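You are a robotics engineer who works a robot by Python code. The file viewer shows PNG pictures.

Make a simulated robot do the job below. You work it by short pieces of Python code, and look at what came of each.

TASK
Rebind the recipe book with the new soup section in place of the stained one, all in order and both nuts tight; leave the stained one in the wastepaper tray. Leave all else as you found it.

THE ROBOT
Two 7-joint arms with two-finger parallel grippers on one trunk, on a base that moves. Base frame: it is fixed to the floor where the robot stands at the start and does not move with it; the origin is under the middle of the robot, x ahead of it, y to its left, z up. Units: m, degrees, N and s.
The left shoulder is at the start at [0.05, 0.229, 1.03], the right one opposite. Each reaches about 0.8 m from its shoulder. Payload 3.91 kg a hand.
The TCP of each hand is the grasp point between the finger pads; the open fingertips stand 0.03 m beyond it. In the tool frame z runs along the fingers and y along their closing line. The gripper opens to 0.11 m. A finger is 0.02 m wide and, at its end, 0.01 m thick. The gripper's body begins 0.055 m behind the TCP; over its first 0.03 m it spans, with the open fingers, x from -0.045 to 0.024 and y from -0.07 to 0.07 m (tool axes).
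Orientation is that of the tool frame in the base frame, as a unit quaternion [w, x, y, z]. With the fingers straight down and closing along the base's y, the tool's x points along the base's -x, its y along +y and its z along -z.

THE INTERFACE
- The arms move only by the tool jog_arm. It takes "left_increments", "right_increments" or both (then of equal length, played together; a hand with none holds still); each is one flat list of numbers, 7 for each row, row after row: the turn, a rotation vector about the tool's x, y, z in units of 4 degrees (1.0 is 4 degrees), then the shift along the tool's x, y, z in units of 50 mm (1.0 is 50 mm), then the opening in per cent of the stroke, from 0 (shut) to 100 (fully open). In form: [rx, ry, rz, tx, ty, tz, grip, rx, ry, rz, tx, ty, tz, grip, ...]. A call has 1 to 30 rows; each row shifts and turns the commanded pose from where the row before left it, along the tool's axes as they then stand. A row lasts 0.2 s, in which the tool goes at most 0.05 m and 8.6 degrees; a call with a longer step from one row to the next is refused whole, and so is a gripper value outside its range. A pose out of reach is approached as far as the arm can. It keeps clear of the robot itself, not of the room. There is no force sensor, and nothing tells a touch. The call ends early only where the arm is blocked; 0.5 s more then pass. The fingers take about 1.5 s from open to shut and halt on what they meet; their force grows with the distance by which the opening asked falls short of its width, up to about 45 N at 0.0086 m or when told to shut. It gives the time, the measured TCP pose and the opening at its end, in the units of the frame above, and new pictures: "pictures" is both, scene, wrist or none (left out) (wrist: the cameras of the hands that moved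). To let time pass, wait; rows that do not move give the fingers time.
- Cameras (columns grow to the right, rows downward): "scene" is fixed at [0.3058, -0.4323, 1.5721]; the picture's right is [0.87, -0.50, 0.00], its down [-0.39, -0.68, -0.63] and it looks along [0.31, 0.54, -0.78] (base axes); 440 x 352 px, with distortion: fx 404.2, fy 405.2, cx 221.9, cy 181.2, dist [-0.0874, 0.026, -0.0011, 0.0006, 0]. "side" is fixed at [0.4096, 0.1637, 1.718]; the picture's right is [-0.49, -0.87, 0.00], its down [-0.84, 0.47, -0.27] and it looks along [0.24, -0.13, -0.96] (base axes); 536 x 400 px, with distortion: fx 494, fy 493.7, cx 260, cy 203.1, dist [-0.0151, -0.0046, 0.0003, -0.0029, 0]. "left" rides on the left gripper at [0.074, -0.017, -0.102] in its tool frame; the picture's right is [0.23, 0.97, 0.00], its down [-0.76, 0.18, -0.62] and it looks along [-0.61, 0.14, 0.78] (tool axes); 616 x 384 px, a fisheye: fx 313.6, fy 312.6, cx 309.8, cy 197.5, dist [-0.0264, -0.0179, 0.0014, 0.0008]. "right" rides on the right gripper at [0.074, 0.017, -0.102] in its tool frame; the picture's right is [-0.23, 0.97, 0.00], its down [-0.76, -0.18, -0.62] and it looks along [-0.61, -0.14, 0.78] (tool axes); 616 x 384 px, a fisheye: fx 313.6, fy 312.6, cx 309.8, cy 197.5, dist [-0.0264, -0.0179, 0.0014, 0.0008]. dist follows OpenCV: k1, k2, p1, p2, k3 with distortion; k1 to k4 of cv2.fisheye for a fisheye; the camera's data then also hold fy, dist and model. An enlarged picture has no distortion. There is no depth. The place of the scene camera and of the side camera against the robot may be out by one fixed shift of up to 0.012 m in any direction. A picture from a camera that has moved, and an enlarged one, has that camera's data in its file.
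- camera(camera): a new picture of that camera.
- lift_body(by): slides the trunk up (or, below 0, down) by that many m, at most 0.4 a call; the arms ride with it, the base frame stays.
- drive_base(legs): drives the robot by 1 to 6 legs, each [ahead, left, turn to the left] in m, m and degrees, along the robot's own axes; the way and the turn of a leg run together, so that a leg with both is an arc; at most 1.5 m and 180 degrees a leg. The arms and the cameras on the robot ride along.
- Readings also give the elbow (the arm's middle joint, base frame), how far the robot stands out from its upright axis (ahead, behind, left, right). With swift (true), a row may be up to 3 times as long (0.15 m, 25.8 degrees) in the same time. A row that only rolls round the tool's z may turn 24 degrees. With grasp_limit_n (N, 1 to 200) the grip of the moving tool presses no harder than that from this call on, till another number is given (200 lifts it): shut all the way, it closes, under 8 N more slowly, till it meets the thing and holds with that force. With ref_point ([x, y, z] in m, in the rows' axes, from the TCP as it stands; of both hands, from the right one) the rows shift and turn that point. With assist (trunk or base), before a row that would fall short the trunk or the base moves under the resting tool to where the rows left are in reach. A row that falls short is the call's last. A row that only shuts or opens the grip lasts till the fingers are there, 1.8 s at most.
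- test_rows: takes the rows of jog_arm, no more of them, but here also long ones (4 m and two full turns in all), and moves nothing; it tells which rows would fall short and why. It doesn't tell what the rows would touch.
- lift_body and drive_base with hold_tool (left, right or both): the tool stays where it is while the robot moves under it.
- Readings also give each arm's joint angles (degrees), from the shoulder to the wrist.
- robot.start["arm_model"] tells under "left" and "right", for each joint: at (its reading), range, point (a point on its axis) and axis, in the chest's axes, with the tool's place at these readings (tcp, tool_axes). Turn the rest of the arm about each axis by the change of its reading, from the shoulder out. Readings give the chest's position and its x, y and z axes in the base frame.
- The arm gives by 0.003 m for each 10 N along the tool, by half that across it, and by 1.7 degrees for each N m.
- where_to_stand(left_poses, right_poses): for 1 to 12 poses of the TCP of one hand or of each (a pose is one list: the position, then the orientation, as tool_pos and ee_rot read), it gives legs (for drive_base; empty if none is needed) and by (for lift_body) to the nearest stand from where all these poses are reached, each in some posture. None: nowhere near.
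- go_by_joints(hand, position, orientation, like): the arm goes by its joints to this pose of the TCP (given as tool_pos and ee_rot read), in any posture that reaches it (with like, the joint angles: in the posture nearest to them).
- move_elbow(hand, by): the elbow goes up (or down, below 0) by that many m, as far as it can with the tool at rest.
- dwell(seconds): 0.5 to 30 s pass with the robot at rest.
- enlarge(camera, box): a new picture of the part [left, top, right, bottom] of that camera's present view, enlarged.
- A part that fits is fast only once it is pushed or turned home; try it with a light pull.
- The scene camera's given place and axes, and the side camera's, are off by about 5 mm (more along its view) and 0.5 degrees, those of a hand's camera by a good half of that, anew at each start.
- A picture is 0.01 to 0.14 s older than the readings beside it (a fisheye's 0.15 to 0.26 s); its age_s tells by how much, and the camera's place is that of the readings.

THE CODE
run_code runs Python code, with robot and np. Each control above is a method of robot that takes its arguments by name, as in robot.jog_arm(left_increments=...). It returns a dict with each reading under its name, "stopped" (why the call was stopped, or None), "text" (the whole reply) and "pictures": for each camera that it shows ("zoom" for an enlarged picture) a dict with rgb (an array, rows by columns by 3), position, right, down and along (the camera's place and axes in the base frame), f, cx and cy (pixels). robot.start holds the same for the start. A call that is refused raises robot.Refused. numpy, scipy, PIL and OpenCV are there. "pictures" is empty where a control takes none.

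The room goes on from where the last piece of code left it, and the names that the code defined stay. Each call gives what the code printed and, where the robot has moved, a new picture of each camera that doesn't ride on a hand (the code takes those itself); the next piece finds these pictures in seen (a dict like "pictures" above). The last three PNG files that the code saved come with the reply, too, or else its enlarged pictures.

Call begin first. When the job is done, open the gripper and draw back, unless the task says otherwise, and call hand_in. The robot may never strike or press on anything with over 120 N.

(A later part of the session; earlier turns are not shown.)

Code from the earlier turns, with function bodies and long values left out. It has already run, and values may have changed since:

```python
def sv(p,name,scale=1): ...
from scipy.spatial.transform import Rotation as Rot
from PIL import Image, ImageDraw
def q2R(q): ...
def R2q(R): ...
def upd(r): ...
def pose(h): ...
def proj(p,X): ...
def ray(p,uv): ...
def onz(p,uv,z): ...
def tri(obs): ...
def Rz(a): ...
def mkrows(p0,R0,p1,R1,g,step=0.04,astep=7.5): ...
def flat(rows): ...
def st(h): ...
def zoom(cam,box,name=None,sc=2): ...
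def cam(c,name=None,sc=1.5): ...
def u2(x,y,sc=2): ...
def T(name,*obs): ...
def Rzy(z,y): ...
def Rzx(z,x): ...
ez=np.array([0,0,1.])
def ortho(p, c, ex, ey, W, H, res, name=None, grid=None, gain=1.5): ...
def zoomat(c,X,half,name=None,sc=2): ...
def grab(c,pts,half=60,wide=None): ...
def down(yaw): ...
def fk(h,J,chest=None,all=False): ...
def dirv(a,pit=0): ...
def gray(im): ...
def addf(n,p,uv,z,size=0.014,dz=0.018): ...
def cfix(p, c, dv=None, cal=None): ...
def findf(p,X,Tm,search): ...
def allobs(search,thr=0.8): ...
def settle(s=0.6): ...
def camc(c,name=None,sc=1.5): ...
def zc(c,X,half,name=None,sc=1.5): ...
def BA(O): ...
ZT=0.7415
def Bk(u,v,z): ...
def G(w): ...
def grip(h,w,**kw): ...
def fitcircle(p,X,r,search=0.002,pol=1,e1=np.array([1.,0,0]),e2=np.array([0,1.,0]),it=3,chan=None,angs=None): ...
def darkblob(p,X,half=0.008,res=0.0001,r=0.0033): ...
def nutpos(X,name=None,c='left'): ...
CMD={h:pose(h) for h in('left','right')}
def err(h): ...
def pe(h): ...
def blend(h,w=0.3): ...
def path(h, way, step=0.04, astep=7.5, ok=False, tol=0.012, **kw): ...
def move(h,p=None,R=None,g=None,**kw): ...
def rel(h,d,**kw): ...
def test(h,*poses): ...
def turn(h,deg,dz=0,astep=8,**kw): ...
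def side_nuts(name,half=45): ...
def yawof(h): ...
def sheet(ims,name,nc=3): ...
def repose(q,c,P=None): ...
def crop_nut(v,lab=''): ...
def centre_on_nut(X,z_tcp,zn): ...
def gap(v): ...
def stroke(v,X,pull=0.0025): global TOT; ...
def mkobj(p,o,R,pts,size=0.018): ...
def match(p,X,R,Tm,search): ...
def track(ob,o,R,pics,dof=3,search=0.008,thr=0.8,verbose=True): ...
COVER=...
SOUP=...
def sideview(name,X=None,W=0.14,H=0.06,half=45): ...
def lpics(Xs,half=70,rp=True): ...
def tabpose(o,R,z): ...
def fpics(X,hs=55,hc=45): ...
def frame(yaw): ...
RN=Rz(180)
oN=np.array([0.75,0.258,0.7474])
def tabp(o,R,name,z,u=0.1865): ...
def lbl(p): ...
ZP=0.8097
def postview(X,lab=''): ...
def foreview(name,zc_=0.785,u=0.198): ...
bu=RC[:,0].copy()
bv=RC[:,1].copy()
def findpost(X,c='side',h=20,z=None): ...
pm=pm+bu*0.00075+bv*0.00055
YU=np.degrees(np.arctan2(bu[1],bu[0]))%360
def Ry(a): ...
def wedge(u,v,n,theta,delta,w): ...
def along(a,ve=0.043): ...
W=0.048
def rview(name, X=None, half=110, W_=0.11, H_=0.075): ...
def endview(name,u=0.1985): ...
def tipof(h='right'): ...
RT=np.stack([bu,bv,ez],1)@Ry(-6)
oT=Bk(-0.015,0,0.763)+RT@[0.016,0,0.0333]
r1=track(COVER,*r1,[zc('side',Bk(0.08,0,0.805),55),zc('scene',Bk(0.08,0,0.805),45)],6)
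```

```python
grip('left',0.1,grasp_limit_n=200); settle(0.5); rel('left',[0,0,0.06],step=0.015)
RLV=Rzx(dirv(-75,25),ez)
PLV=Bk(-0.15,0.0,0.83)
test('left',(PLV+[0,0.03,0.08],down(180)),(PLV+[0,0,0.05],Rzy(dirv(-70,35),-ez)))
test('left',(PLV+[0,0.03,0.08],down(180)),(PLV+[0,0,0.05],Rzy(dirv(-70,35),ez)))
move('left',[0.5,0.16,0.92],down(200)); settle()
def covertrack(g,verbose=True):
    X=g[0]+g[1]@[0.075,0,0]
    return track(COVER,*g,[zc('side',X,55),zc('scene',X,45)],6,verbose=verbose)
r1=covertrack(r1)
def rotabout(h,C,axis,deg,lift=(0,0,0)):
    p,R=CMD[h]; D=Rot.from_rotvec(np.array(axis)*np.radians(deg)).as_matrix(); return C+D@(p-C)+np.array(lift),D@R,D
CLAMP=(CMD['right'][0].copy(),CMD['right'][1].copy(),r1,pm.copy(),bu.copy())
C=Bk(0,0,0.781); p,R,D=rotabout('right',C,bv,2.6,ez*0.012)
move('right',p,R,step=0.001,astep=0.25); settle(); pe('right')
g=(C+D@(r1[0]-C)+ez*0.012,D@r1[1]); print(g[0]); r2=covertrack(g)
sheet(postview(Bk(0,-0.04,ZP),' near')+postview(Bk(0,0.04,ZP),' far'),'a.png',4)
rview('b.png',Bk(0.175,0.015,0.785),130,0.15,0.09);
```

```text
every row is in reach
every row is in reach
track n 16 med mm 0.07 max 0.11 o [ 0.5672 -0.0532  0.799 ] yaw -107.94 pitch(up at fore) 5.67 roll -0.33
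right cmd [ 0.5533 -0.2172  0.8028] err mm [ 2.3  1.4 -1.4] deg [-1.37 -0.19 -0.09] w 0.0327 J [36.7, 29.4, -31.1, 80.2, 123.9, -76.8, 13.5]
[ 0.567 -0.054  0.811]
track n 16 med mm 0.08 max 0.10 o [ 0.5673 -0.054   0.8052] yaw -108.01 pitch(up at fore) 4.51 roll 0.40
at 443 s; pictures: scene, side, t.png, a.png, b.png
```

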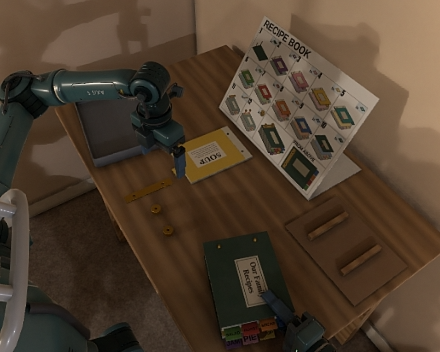

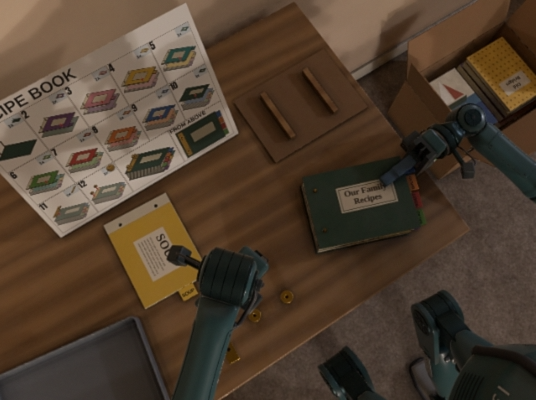

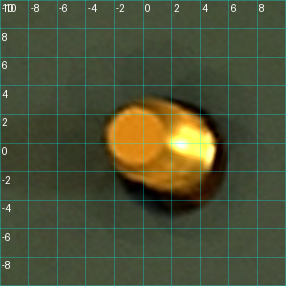

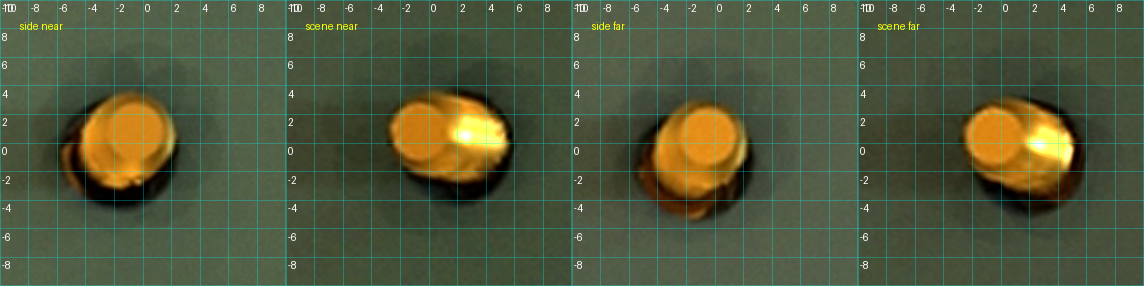

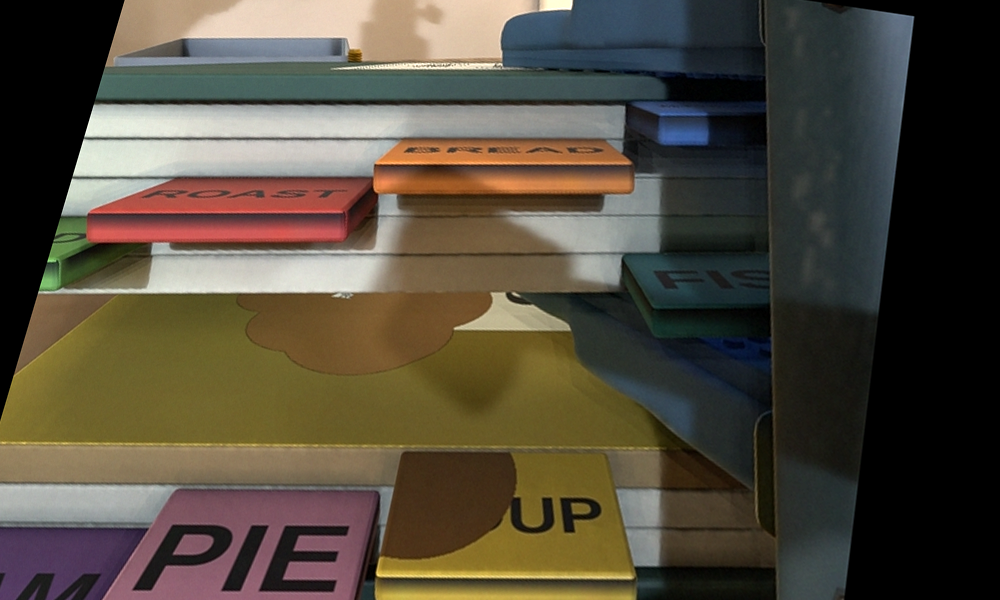

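```python
def servo(h,cur,tgt,step=0.0015,astep=0.3,gain=1.0):
    (o,R),(ot,Rt)=cur,tgt; D=Rt@R.T; p,Rh=CMD[h]
    move(h,ot+D@(p-o),D@Rh,step=step,astep=astep); settle(0.6)
pm=pm-bu*0.00055+bv*0.0006
def BF(theta=0): return np.stack([bu,bv,ez],1)@Ry(-theta)
cur=r2; LOG=[]
for zc_ in (0.812,0.822,0.832):
    tgt=(Bk(0,0,zc_),BF(3.0)); servo('right',cur,tgt); cur=covertrack(tgt); LOG.append((CMD['right'],cur)); d=cur[0]-pm; print('   u,v mm',round(d@bu*1000,2),round(d@bv*1000,2),err('right'))
rview('a.png',Bk(0.175,0.015,0.785),130,0.15,0.1); zc('side',Bk(0.02,0,0.8),45,'b.png',1.5);
```

```text
track n 16 med mm 0.09 max 0.12 o [ 0.5679 -0.0549  0.8127] yaw -107.71 pitch(up at fore) 2.61 roll -0.22
   u,v mm 0.39 0.28 (array([ 2.844 ,  0.5577, -3.2409]), array([-0.9014,  0.0229, -0.0237]))
track n 16 med mm 0.09 max 0.12 o [ 0.5683 -0.0545  0.8219] yaw -107.63 pitch(up at fore) 3.03 roll -0.06
   u,v mm -0.11 0.54 (array([ 2.7887,  0.546 , -3.1475]), array([-0.8574,  0.0118,  0.1031]))
track n 16 med mm 0.10 max 0.13 o [ 0.567  -0.0546  0.8322] yaw -107.65 pitch(up at fore) 3.05 roll -0.04
   u,v mm 0.35 -0.67 (array([ 3.0763, -0.1474, -2.1431]), array([-0.8675, -0.002 ,  0.1467]))
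at 455 s; pictures: scene, side, a.png, b.png
```

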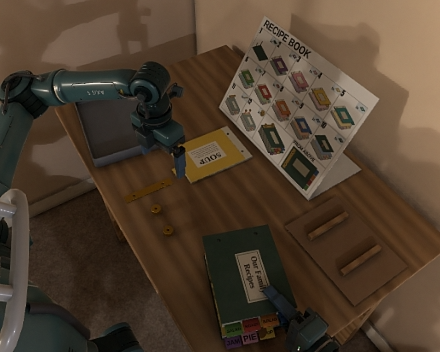

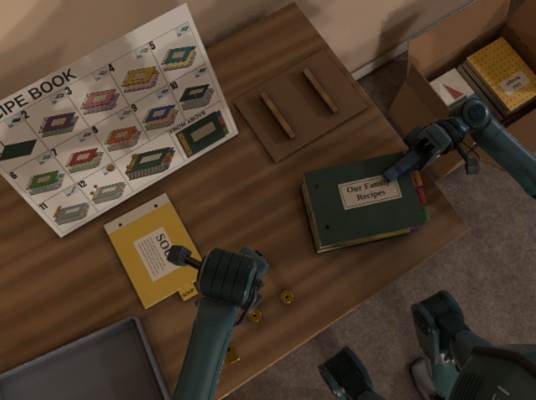

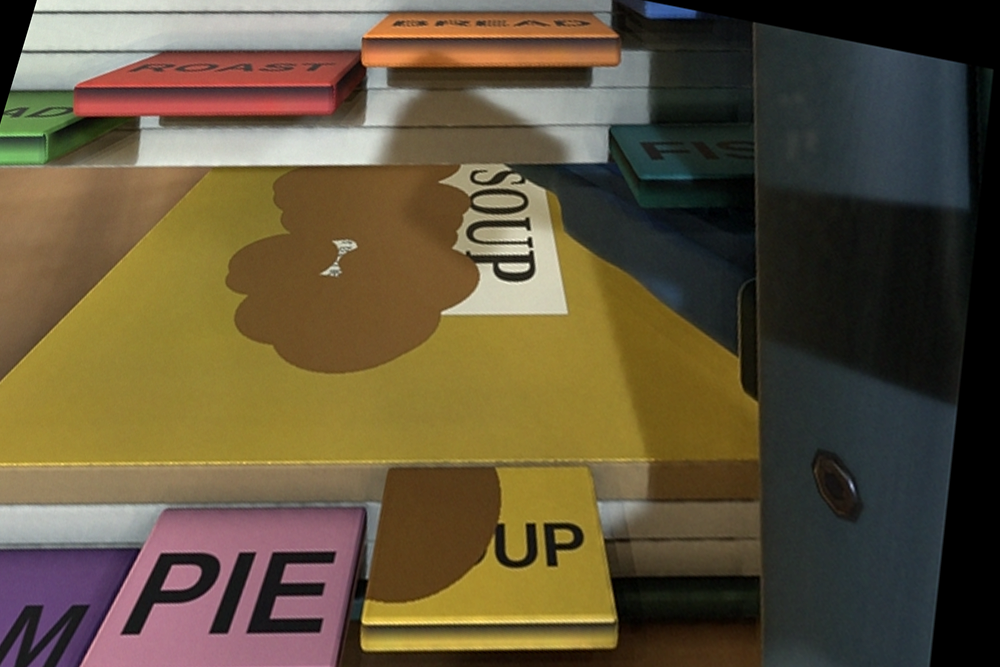

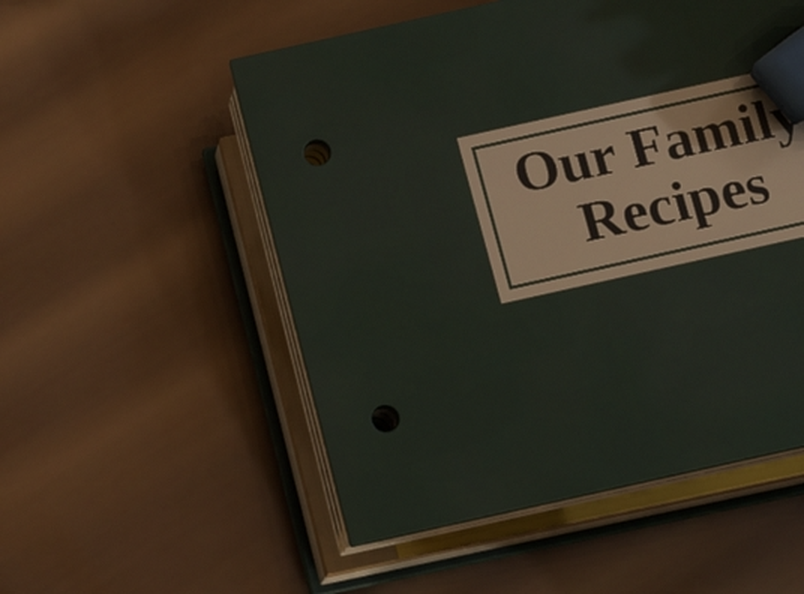

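```python
for zc_ in (0.842,0.852):
    tgt=(Bk(0,0,zc_),BF(3.0)); servo('right',cur,tgt); cur=covertrack(tgt); LOG.append((CMD['right'],cur)); d=cur[0]-pm; print('   u,v mm',round(d@bu*1000,2),round(d@bv*1000,2))
PM_OUT=(pm.copy(),bu.copy(),bv.copy())
rel('right',[0,0,0.025],step=0.004)
HOVER=(CMD['right'][0].copy(),CMD['right'][1].copy())
PARK=(np.array([0.54,-0.53,0.88]),Rz(-40)@HOVER[1])
test('right',PARK)
move('right',*PARK,step=0.01,astep=1.5); settle(); pe('right')
sheet(postview(Bk(0,-0.04,ZP),' near')+postview(Bk(0,0.04,ZP),' far'),'a.png',4)
zs=zc('side',Bk(0.09,0,0.763),66); ortho(zs,Bk(0.09,0,0.763),bu,bv,0.26,0.18,0.00025,'b.png',0.01,1.5);
```

```text
track n 16 med mm 0.12 max 0.15 o [ 0.5671 -0.0537  0.8416] yaw -107.65 pitch(up at fore) 3.03 roll -0.05
   u,v mm -0.46 -0.84
track n 16 med mm 0.13 max 0.17 o [ 0.5683 -0.0548  0.8523] yaw -108.16 pitch(up at fore) 2.92 roll 0.12
   u,v mm 0.2 0.62
every row is in reach
right cmd [ 0.54 -0.53  0.88] err mm [ 3.1  0.9 -1.5] deg [-1.27  0.64 -0.23] w 0.0327 J [4.0, 59.5, 12.1, 87.2, 138.6, -67.2, 16.2]
at 472 s; pictures: scene, side, t.png, a.png, b.png
```

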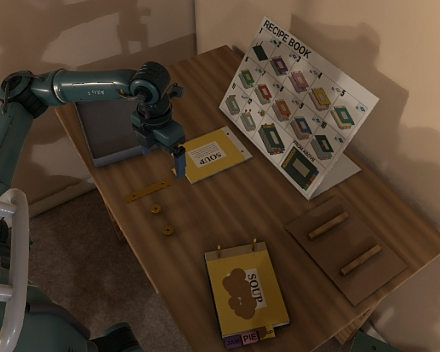

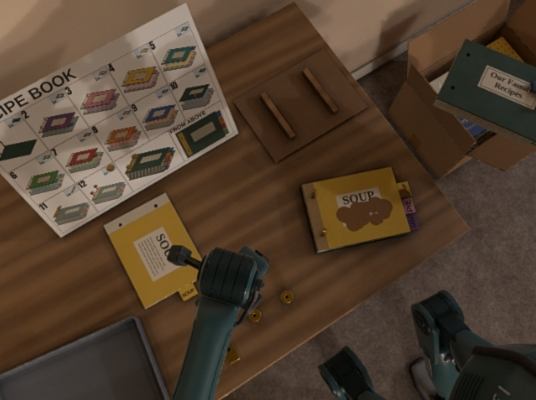

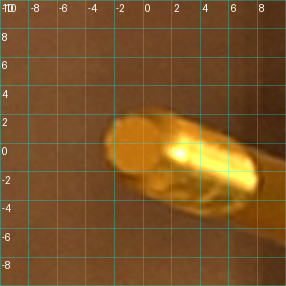

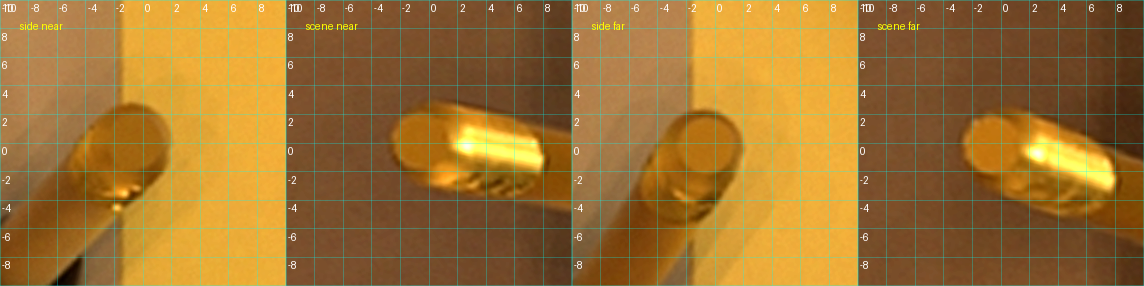

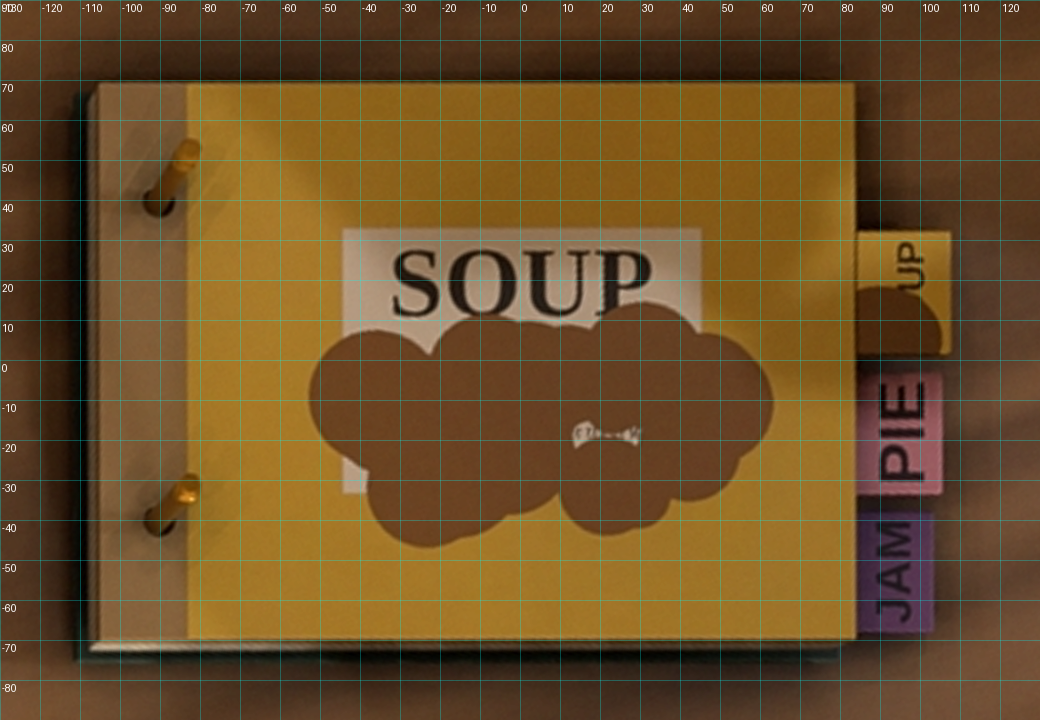

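```python
oY=Bk(-0.0004,-0.0001,0.763); RY=BF(0)
pm=pm-bu*0.00065-bv*0.0001
zsY=zs
STAIN=mkobj(zsY,oY,RY,[(0.046,0.033),(0.1355,0.033),(0.048,-0.031),(0.064,0.019),(0.080,0.019),(0.098,0.018),(0.116,0.02),(0.040,-0.005),(0.111,-0.019),(0.067,0.003),(0.099,-0.034),(0.127,-0.035),(0.134,0.007),(0.143,-0.023),(0.19,0.024),(0.182,0.017)],0.016)
move('left',[0.54,-0.05,0.89],down(230),g=G(0.038)); move('left',*tabp(oY,RY,'yellow',0.88)); move('left',*tabp(oY,RY,'yellow',0.80),step=0.02); settle(); blend('left',0.5); pe('left')
def hand6(ob,g,verbose=True):
    o,R=g
    pics=lpics([o+R@[0.125,0.02,0],o+R@[0.13,-0.02,0],o+R@[0.187,0.0167,0]],75)
    return track(ob,o,R,pics,6,thr=0.75,verbose=verbose)
def side3(ob,g,verbose=True):
    o,R=g; return track(ob,o,R,[zc('side',o+R@[0.045,0,0],42)],3,verbose=verbose)
hy=hand6(STAIN,(oY,RY)); side3(STAIN,(oY,RY))
print('tab top in CMD frame',hy[0]+hy[1]@[0.1865,0.0167,0],'nominal',oY+RY@[0.1865,0.0167,0])
X=oY+RY@[0.18,0.0167,0]; z=repose(zc('left',X,130),'left'); ortho(z,X,bu,bv,0.08,0.06,0.0001,'a.png',0.005,1.8);
```

```text
left cmd [ 0.5259 -0.2365  0.8007] err mm [-1.   0.3  0.7] deg [ 0.03 -0.05 -0.11] w 0.0381 J [96.6, -6.6, -97.3, 68.2, -81.1, 85.0, 145.9]
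track n 10 med mm 0.08 max 0.91 o [ 0.5689 -0.055   0.7627] yaw -107.46 pitch(up at fore) -0.51 roll 0.52
track n 7 med mm 0.03 max 0.05 o [ 0.5676 -0.0541  0.763 ] yaw -107.72 pitch(up at fore) 0.00 roll 0.00
tab top in CMD frame [ 0.5288 -0.2379  0.7612] nominal [ 0.5268 -0.2367  0.763 ]
at 481 s; pictures: scene, side, a.png
```

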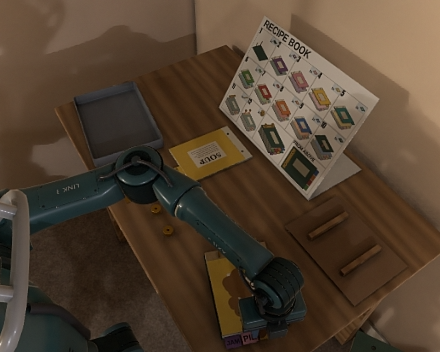

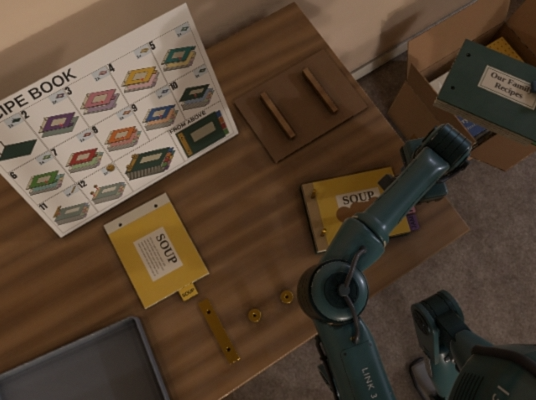

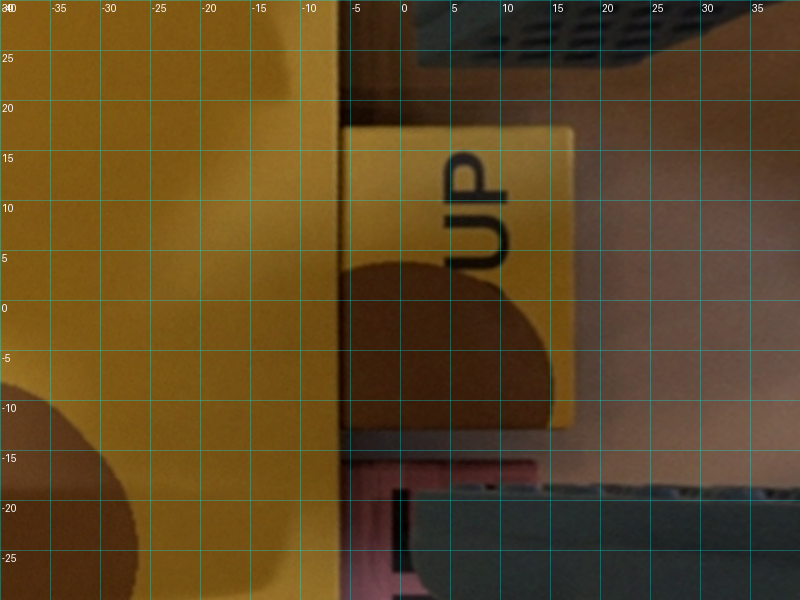

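```python
move('left',[0.5288,-0.2379,0.792],down(-107.55),step=0.004); rel('left',[0,0,-0.0065],step=0.002); settle(); pe('left')
grip('left',0.0); settle(); pe('left')
def inhand(ob,g):
    r=hand6(ob,g,False)
    if r is None: return None
    p,R=CMD['left']; return R.T@(r[0]-p),R.T@r[1]
def est(ob,ih,bias):
    """world pose: height and tilt from the hand (minus bias), x,y,yaw from the side camera"""
    p,R=CMD['left']; g=(p+R@ih[0],R@ih[1]); ih2=inhand(ob,g); g=(p+R@ih2[0],R@ih2[1])
    pit=np.degrees(np.arcsin(g[1][2,0]))-bias[0]; rol=np.degrees(np.arcsin(g[1][2,1]))-bias[1]; ztab=(g[0]+g[1]@[0.1865,0.0167,0])[2]-bias[2]
    yaw=np.degrees(np.arctan2(g[1][1,0],g[1][0,0])); Rw=Rz(yaw)@Ry(-pit)@Rot.from_rotvec([np.radians(rol),0,0]).as_matrix()
    o=g[0].copy(); o[2]=ztab-(Rw@[0.1865,0.0167,0])[2]
    o,Rw=side3(ob,(o,Rw),False); d=o-pm
    print('holes u,v mm %.2f %.2f z %.4f dyaw %.2f pitch %.2f roll %.2f ztab %.4f'%(d@bu*1000,d@bv*1000,o[2],(np.degrees(np.arctan2(Rw[1,0],Rw[0,0]))-YU+180)%360-180,pit,rol,ztab))
    return (o,Rw),ih2
IH=inhand(STAIN,hy); p,R=CMD['left']; g=(p+R@IH[0],R@IH[1])
BIAS=(np.degrees(np.arcsin(g[1][2,0])),np.degrees(np.arcsin(g[1][2,1])),(g[0]+g[1]@[0.1865,0.0167,0])[2]-0.763); print(BIAS,IH[0]+IH[1]@[0.1865,0.0167,0])
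cy,IH=est(STAIN,IH,BIAS)
servo('left',cy,(Bk(0,0,0.768),BF(0))); cy,IH=est(STAIN,IH,BIAS)
zc('side',Bk(0.02,0,0.77),36,'a.png',1.5);
```

```text
left cmd [ 0.5288 -0.2379  0.7855] err mm [1.4 0.  0.6] deg [-0.02 -0.16  0.14] w 0.0381 J [94.9, -7.3, -98.5, 66.4, -82.0, 83.7, 145.3]
left cmd [ 0.5288 -0.2379  0.7855] err mm [ 1.6 -0.2  0.6] deg [-0.02 -0.16  0.14] w 0.0303 J [94.9, -7.4, -98.5, 66.3, -82.0, 83.7, 145.3]
(np.float64(0.45257032289275057), np.float64(-0.8650694852176829), np.float64(-0.00011283040446952164)) [-0.001   0.0006  0.0226]
holes u,v mm 0.34 0.97 z 0.7629 dyaw 0.75 pitch 0.01 roll -0.01 ztab 0.7630
holes u,v mm 0.14 -0.92 z 0.7655 dyaw 0.21 pitch 0.22 roll -0.07 ztab 0.7662
at 490 s; pictures: scene, side, a.png
```

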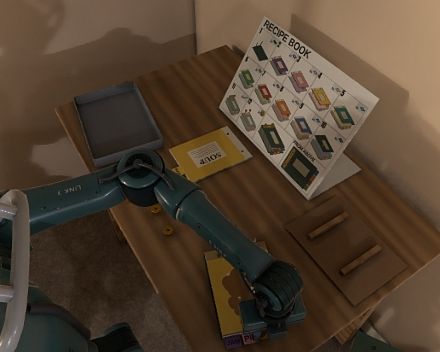

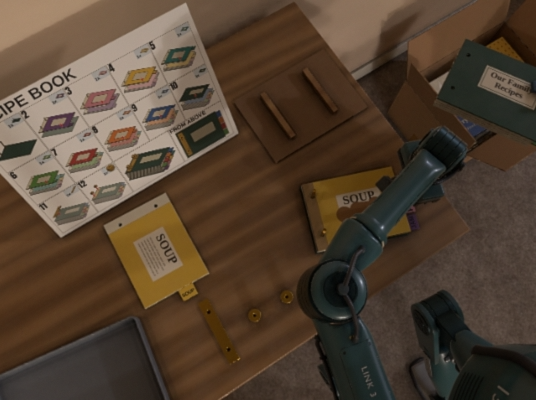

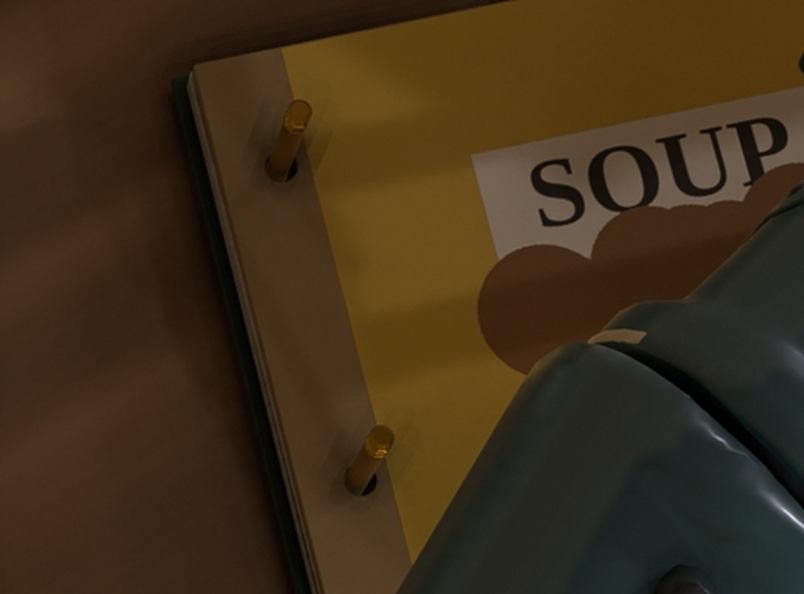

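```python
def posts(verbose=True,search=0.002):
    global pm,bu,bv,YU
    out=[]
    for v in(-0.04,0.04):
        X=Bk(0,v,ZP-0.0014); z=zc('side',X,20); d=X-z['position']; a0=np.degrees(np.arctan2(d[1],d[0]))
        Xc,r,q=fitcircle(z,X,0.0028,0.0016,pol=0,angs=np.arange(a0-95,a0+96,5.)); out.append((Xc,r,q))
    a,b=out[0][0],out[1][0]; L=np.linalg.norm(a-b); m=(a+b)/2*[1,1,0]; nv=(b-a)/L; 
    if verbose: print('posts shift u,v mm %.2f %.2f dyaw %.2f L %.1f r %.2f %.2f q %.2f %.2f'%((m-pm)@bu*1000,(m-pm)@bv*1000,np.degrees(np.arcsin(np.cross(bv,nv)[2])),L*1000,out[0][1]*1000,out[1][1]*1000,out[0][2],out[1][2]))
    good=abs(L-0.0798)<0.0006 and all(abs(o[1]-0.0028)<0.0004 and o[2]>0.6 for o in out)
    if good: pm=m; bv=nv*[1,1,0]; bu=np.array([bv[1],-bv[0],0]); YU=np.degrees(np.arctan2(bu[1],bu[0]))%360
    return good
def holeview(z_,lab=''):
    out=[]
    for v in(-0.04,0.04):
        X=Bk(0,v,z_); z=zc('side',X,20); ortho(z,X,bu,bv,0.02,0.02,0.00007,'/tmp/t.png',0.002,2.2); I=Image.open('/tmp/t.png').convert('RGB'); ImageDraw.Draw(I).text((20,20),lab+' %g'%v,fill=(255,255,0)); out.append(np.asarray(I))
    return out
print(posts())
sheet(holeview(ZP,'tip')+holeview(cy[0][2],'hole'),'a.png',4)
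print(IH[0]+IH[1]@[0.1865,0.0167,0]); pe('left')
```

```text
posts shift u,v mm -0.01 0.26 dyaw -0.01 L 79.7 r 2.94 2.92 q 1.00 1.00
True
[-0.0021  0.0012  0.0244]
left cmd [ 0.5256 -0.2367  0.7905] err mm [0.5 0.1 0.3] deg [-0.1  -0.06  0.17] w 0.0303 J [95.3, -6.7, -98.1, 67.8, -81.8, 83.8, 145.5]
at 492 s; pictures: t.png, a.png
```

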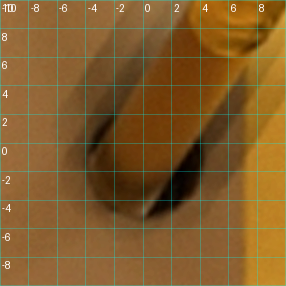

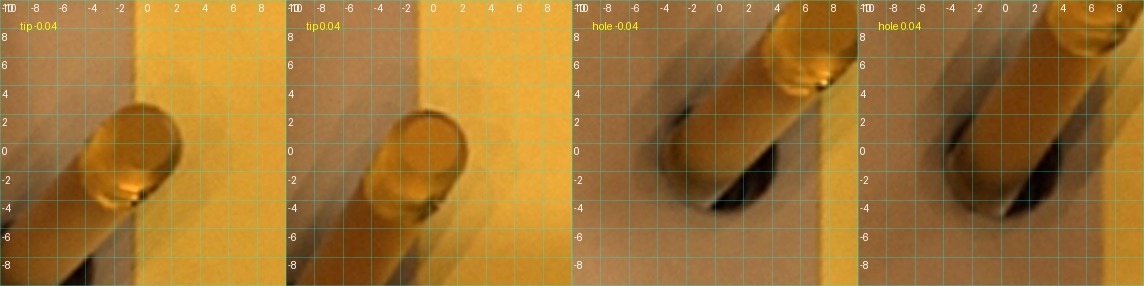

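```python
def fix6(ob,g,lab=''):
    o,R=g; r=track(ob,o,R,[zc('side',o+R@[0.05,0,0],44),zc('scene',o+R@[0.085,-0.01,0],42)],6,verbose=True); o,R=r; d=o-pm
    print(lab,'   holes u,v mm %.2f %.2f z %.4f dyaw %.2f ztab %.4f'%(d@bu*1000,d@bv*1000,o[2],(np.degrees(np.arctan2(R[1,0],R[0,0]))-YU+180)%360-180,(o+R@[0.1865,0.0167,0])[2]))
    return r
def flat_servo(h,cur,dz,gain=0.7,du=0,dv=0,step=0.0015):
    o,R=cur; d=(Bk(du,dv,0)-o)*[1,1,0]; a=(YU-np.degrees(np.arctan2(R[1,0],R[0,0]))+180)%360-180
    D=Rz(a*gain); p,Rh=CMD[h]; ot=o+d*gain+ez*dz
    move(h,ot+D@(p-o),D@Rh,step=step,astep=0.3); settle(0.6); return ot,D@R
cy=fix6(STAIN,cy)
for k in range(3):
    g=flat_servo('left',cy,0.007); posts(); cy=fix6(STAIN,g)
    if abs(np.degrees(np.arcsin(cy[1][2,0])))>1.5: break
sheet(holeview(cy[0][2],'hole'),'a.png',2)
```

```text
track n 11 med mm 0.11 max 1.80 o [ 0.567  -0.0535  0.7656] yaw -107.63 pitch(up at fore) 0.32 roll 0.53
    holes u,v mm 0.04 -1.14 z 0.7656 dyaw 0.14 ztab 0.7668
posts shift u,v mm 0.00 -0.01 dyaw -0.01 L 79.8 r 2.94 2.88 q 1.00 1.00
track n 11 med mm 0.12 max 1.33 o [ 0.5684 -0.0531  0.7733] yaw -108.10 pitch(up at fore) 0.43 roll 0.28
    holes u,v mm -0.81 0.03 z 0.7733 dyaw -0.32 ztab 0.7748
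posts shift u,v mm 0.09 0.12 dyaw -0.07 L 79.7 r 2.94 2.89 q 0.87 0.79
track n 11 med mm 0.13 max 1.53 o [ 0.5685 -0.0545  0.7811] yaw -108.03 pitch(up at fore) 0.34 roll 0.39
    holes u,v mm 0.38 0.45 z 0.7811 dyaw -0.17 ztab 0.7824
posts shift u,v mm 0.01 0.39 dyaw -0.10 L 80.5 r 2.95 2.23 q 0.72 0.74
track n 11 med mm 0.05 max 1.44 o [ 0.5685 -0.0544  0.7875] yaw -108.12 pitch(up at fore) 0.18 roll 1.08
    holes u,v mm 0.33 0.39 z 0.7875 dyaw -0.26 ztab 0.7884
at 502 s; pictures: scene, side, t.png, a.png
```

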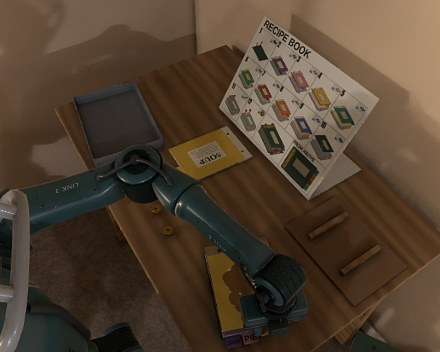

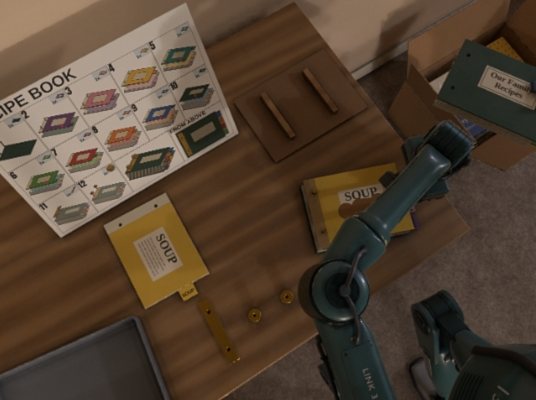

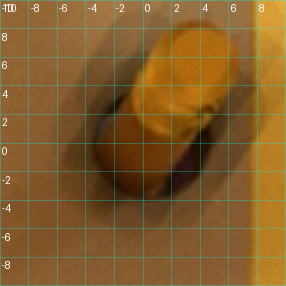

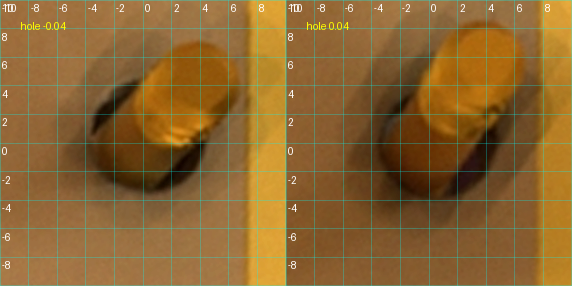

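```python
for k in range(6):
    g=flat_servo('left',cy,0.0065,gain=0.4); cy=fix6(STAIN,g)
    if abs(np.degrees(np.arcsin(cy[1][2,0])))>1.5 or cy[0][2]>0.821: break
zc('side',Bk(0.02,0,0.8),36,'a.png',1.2); pe('left')
```

```text
track n 11 med mm 0.06 max 0.53 o [ 0.5693 -0.0544  0.7934] yaw -108.07 pitch(up at fore) 0.39 roll 0.63
    holes u,v mm 0.05 1.16 z 0.7934 dyaw -0.22 ztab 0.7949
track n 12 med mm 0.10 max 2.22 o [ 0.5683 -0.0538  0.7994] yaw -107.80 pitch(up at fore) 0.58 roll 1.11
    holes u,v mm -0.23 0.03 z 0.7994 dyaw 0.05 ztab 0.8017
track n 11 med mm 0.11 max 0.59 o [ 0.5682 -0.0532  0.806 ] yaw -107.76 pitch(up at fore) 0.67 roll 0.80
    holes u,v mm -0.74 -0.20 z 0.8060 dyaw 0.09 ztab 0.8084
track n 11 med mm 0.12 max 1.38 o [ 0.5676 -0.0543  0.8122] yaw -107.73 pitch(up at fore) 0.74 roll 0.99
    holes u,v mm 0.54 -0.48 z 0.8122 dyaw 0.12 ztab 0.8149
track n 10 med mm 0.09 max 0.37 o [ 0.5675 -0.0546  0.819 ] yaw -107.65 pitch(up at fore) 0.52 roll 1.02
    holes u,v mm 0.84 -0.40 z 0.8190 dyaw 0.21 ztab 0.8210
track n 10 med mm 0.06 max 0.59 o [ 0.5676 -0.0535  0.8255] yaw -107.69 pitch(up at fore) 0.54 roll 1.19
    holes u,v mm -0.30 -0.72 z 0.8255 dyaw 0.16 ztab 0.8276
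left cmd [ 0.5266 -0.237   0.8505] err mm [0.4 0.6 0.9] deg [-0.36 -0.1  -0.02] w 0.0302 J [100.8, -6.5, -94.0, 66.7, -78.0, 89.1, 144.8]
at 518 s; pictures: scene, side, a.png
```

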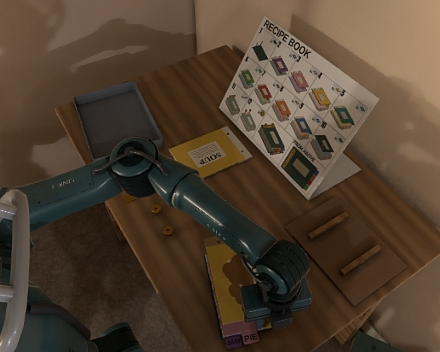

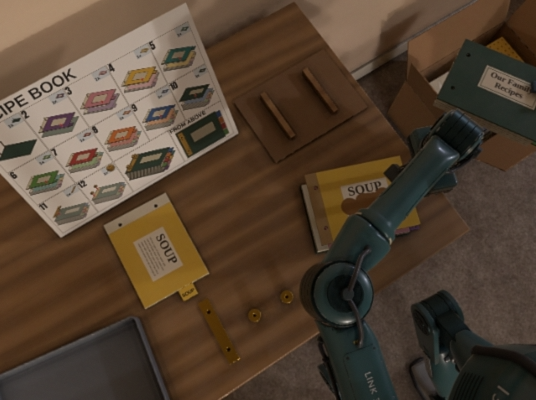

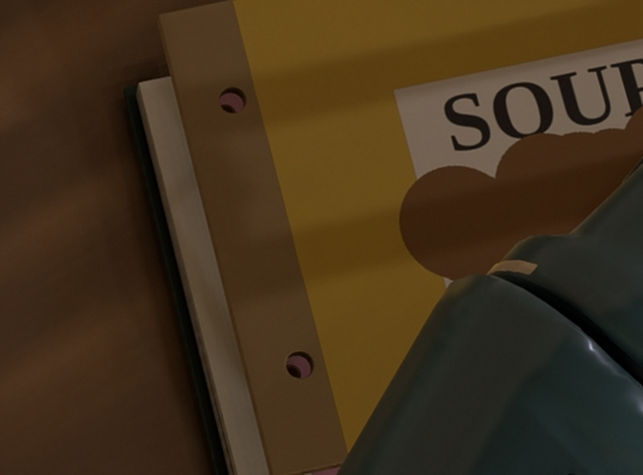

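```python
OUT_L=(CMD['left'][0].copy(),CMD['left'][1].copy(),cy)
rel('left',[0,0,0.03],step=0.006)
Ts=cfix(zoom('side',[60,300,180,400],'a.png',1.5),'side'); Tc=cfix(zoom('scene',[55,70,180,180],'b.png',2),'scene')
```

```text
at 522 s; pictures: scene, side, a.png, b.png
```

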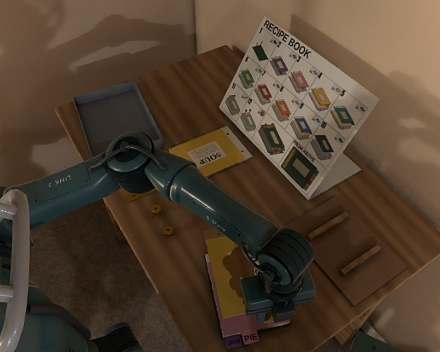

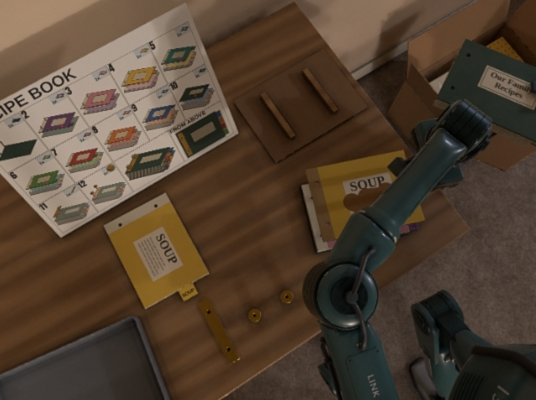

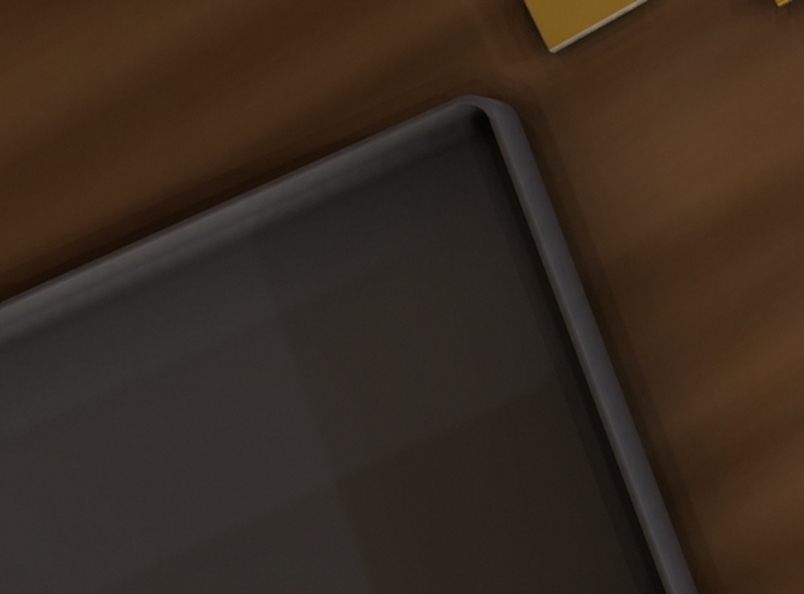

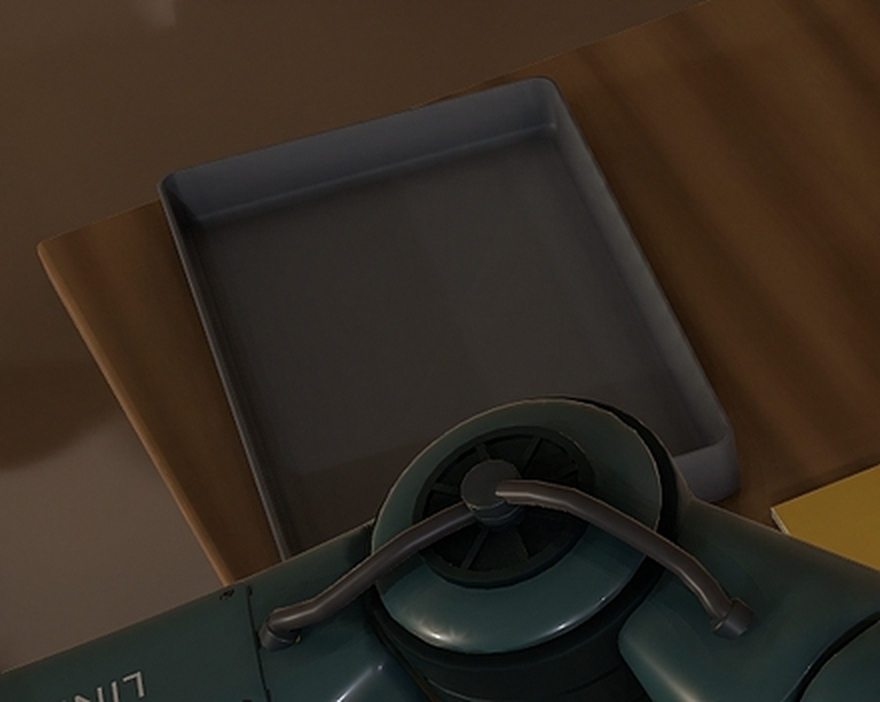

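```python
X,e=tri([(Ts,u2(478,101,1.5)),(Tc,u2(730,437,2))]); print(X,e); zr=X[2]
a=onz(Tc,u2(549,80),zr); b=onz(Tc,u2(163,180),zr); print(a,b,onz(Tc,u2(553,138),ZT+0.003),onz(Tc,u2(197,230),ZT+0.003))
ctr=(X+b)/2; tu=(X-a); tu/=np.linalg.norm(tu); print(ctr,np.degrees(np.arctan2(tu[1],tu[0])),np.linalg.norm(X-a),np.linalg.norm(a-b))
YT=np.degrees(np.arctan2(tu[1],tu[0]))%360; RTY=Rz(YT); oTY=ctr-tu*0.092; oTY[2]=0
pT,RTt=tabp(oTY,RTY,'yellow',0.88); print(pT)
test('left',([0.52,0.1,0.88],down(258)),(pT,RTt),(pT-[0,0,0.1],RTt))
move('left',[0.52,0.1,0.88],down(258),step=0.015); move('left',pT,RTt,step=0.015); move('left',pT-[0,0,0.05],step=0.01); settle(); blend('left',0.5); pe('left')
zoom('scene',[55,70,180,180],'a.png',2); cam('left','b.png');
```

```text
[0.5694 0.3482 0.7756] [0.29, 0.29]
[0.5959 0.6257 0.7756] [0.4041 0.6449 0.7756] [0.5906 0.6211 0.7445] [0.4109 0.6409 0.7445]
[0.4868 0.4965 0.7756] -95.4532870353907 0.2787770517303033 0.1927266431674646
[0.4945 0.4009 0.88  ]
every row is in reach
left cmd [0.4957 0.4006 0.8298] err mm [ 1.2 -0.3 -0.1] deg [ 0.    0.   -0.11] w 0.0302 J [99.6, 79.0, -95.5, 82.8, -88.6, 94.0, 88.1]
at 536 s; pictures: scene, side, a.png, b.png
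```

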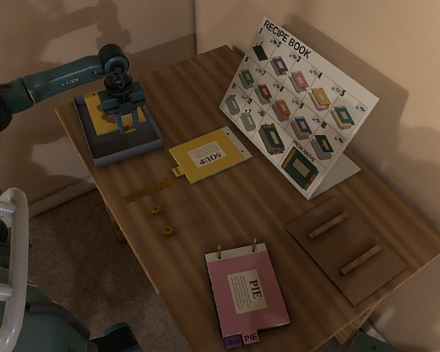

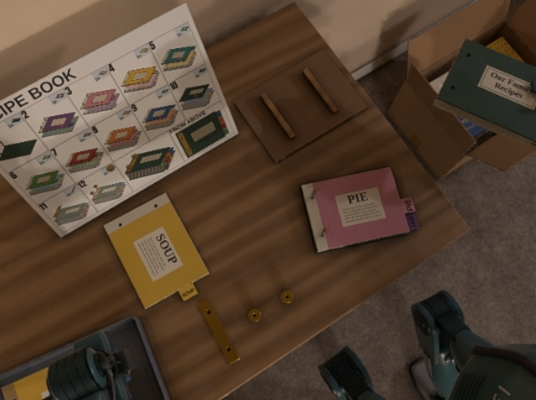

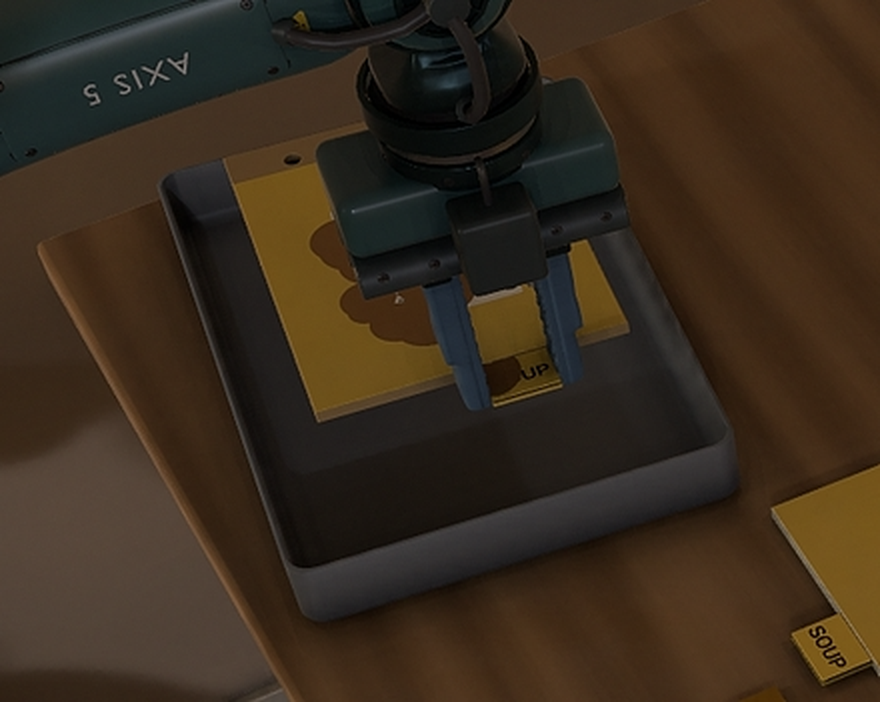

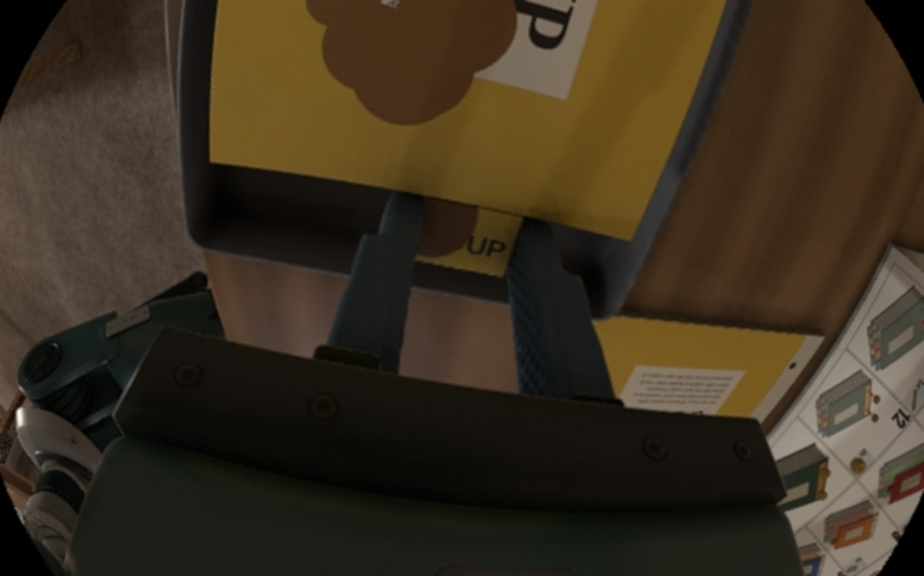

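```python
move('left',pT*[1,1,0]+[0,0,0.783],step=0.008); move('left',pT*[1,1,0]+[0,0,0.776],step=0.002); settle(); pe('left')
grip('left',0.042); settle(0.5); rel('left',[0,0,0.1],step=0.02); settle()
zoom('scene',[55,70,180,180],'a.png',1.5)
oS,RS=track(SOUP,oN,RN,fpics(oN+RN@[0.08,0,0]))
move('left',*tabp(oS,RS,'yellow',0.87),g=G(0.04)); move('left',*tabp(oS,RS,'yellow',0.787),step=0.02); settle(); blend('left',0.5); pe('left')
X=oS+RS@[0.17,0.0167,0]; z=repose(zc('left',X,130),'left'); ortho(z,X,RS[:,0],RS[:,1],0.09,0.06,0.0001,'b.png',0.005,1.5);
```

```text
left cmd [0.4945 0.4009 0.776 ] err mm [-0.4 -0.1  0.4] deg [ 0.    0.   -0.11] w 0.0302 J [93.3, 79.4, -97.6, 83.5, -88.9, 85.7, 88.3]
track n 24 med mm 0.13 max 0.42 o [0.7507 0.2569 0.7474] yaw -179.91 pitch(up at fore) 0.00 roll 0.00
left cmd [0.5645 0.24   0.7866] err mm [ 0.2  0.1 -0.5] deg [-0.06  0.06 -0.1 ] w 0.0399 J [94.4, 60.2, -97.9, 87.7, -87.5, 86.0, 27.2]
at 551 s; pictures: scene, side, a.png, b.png
```

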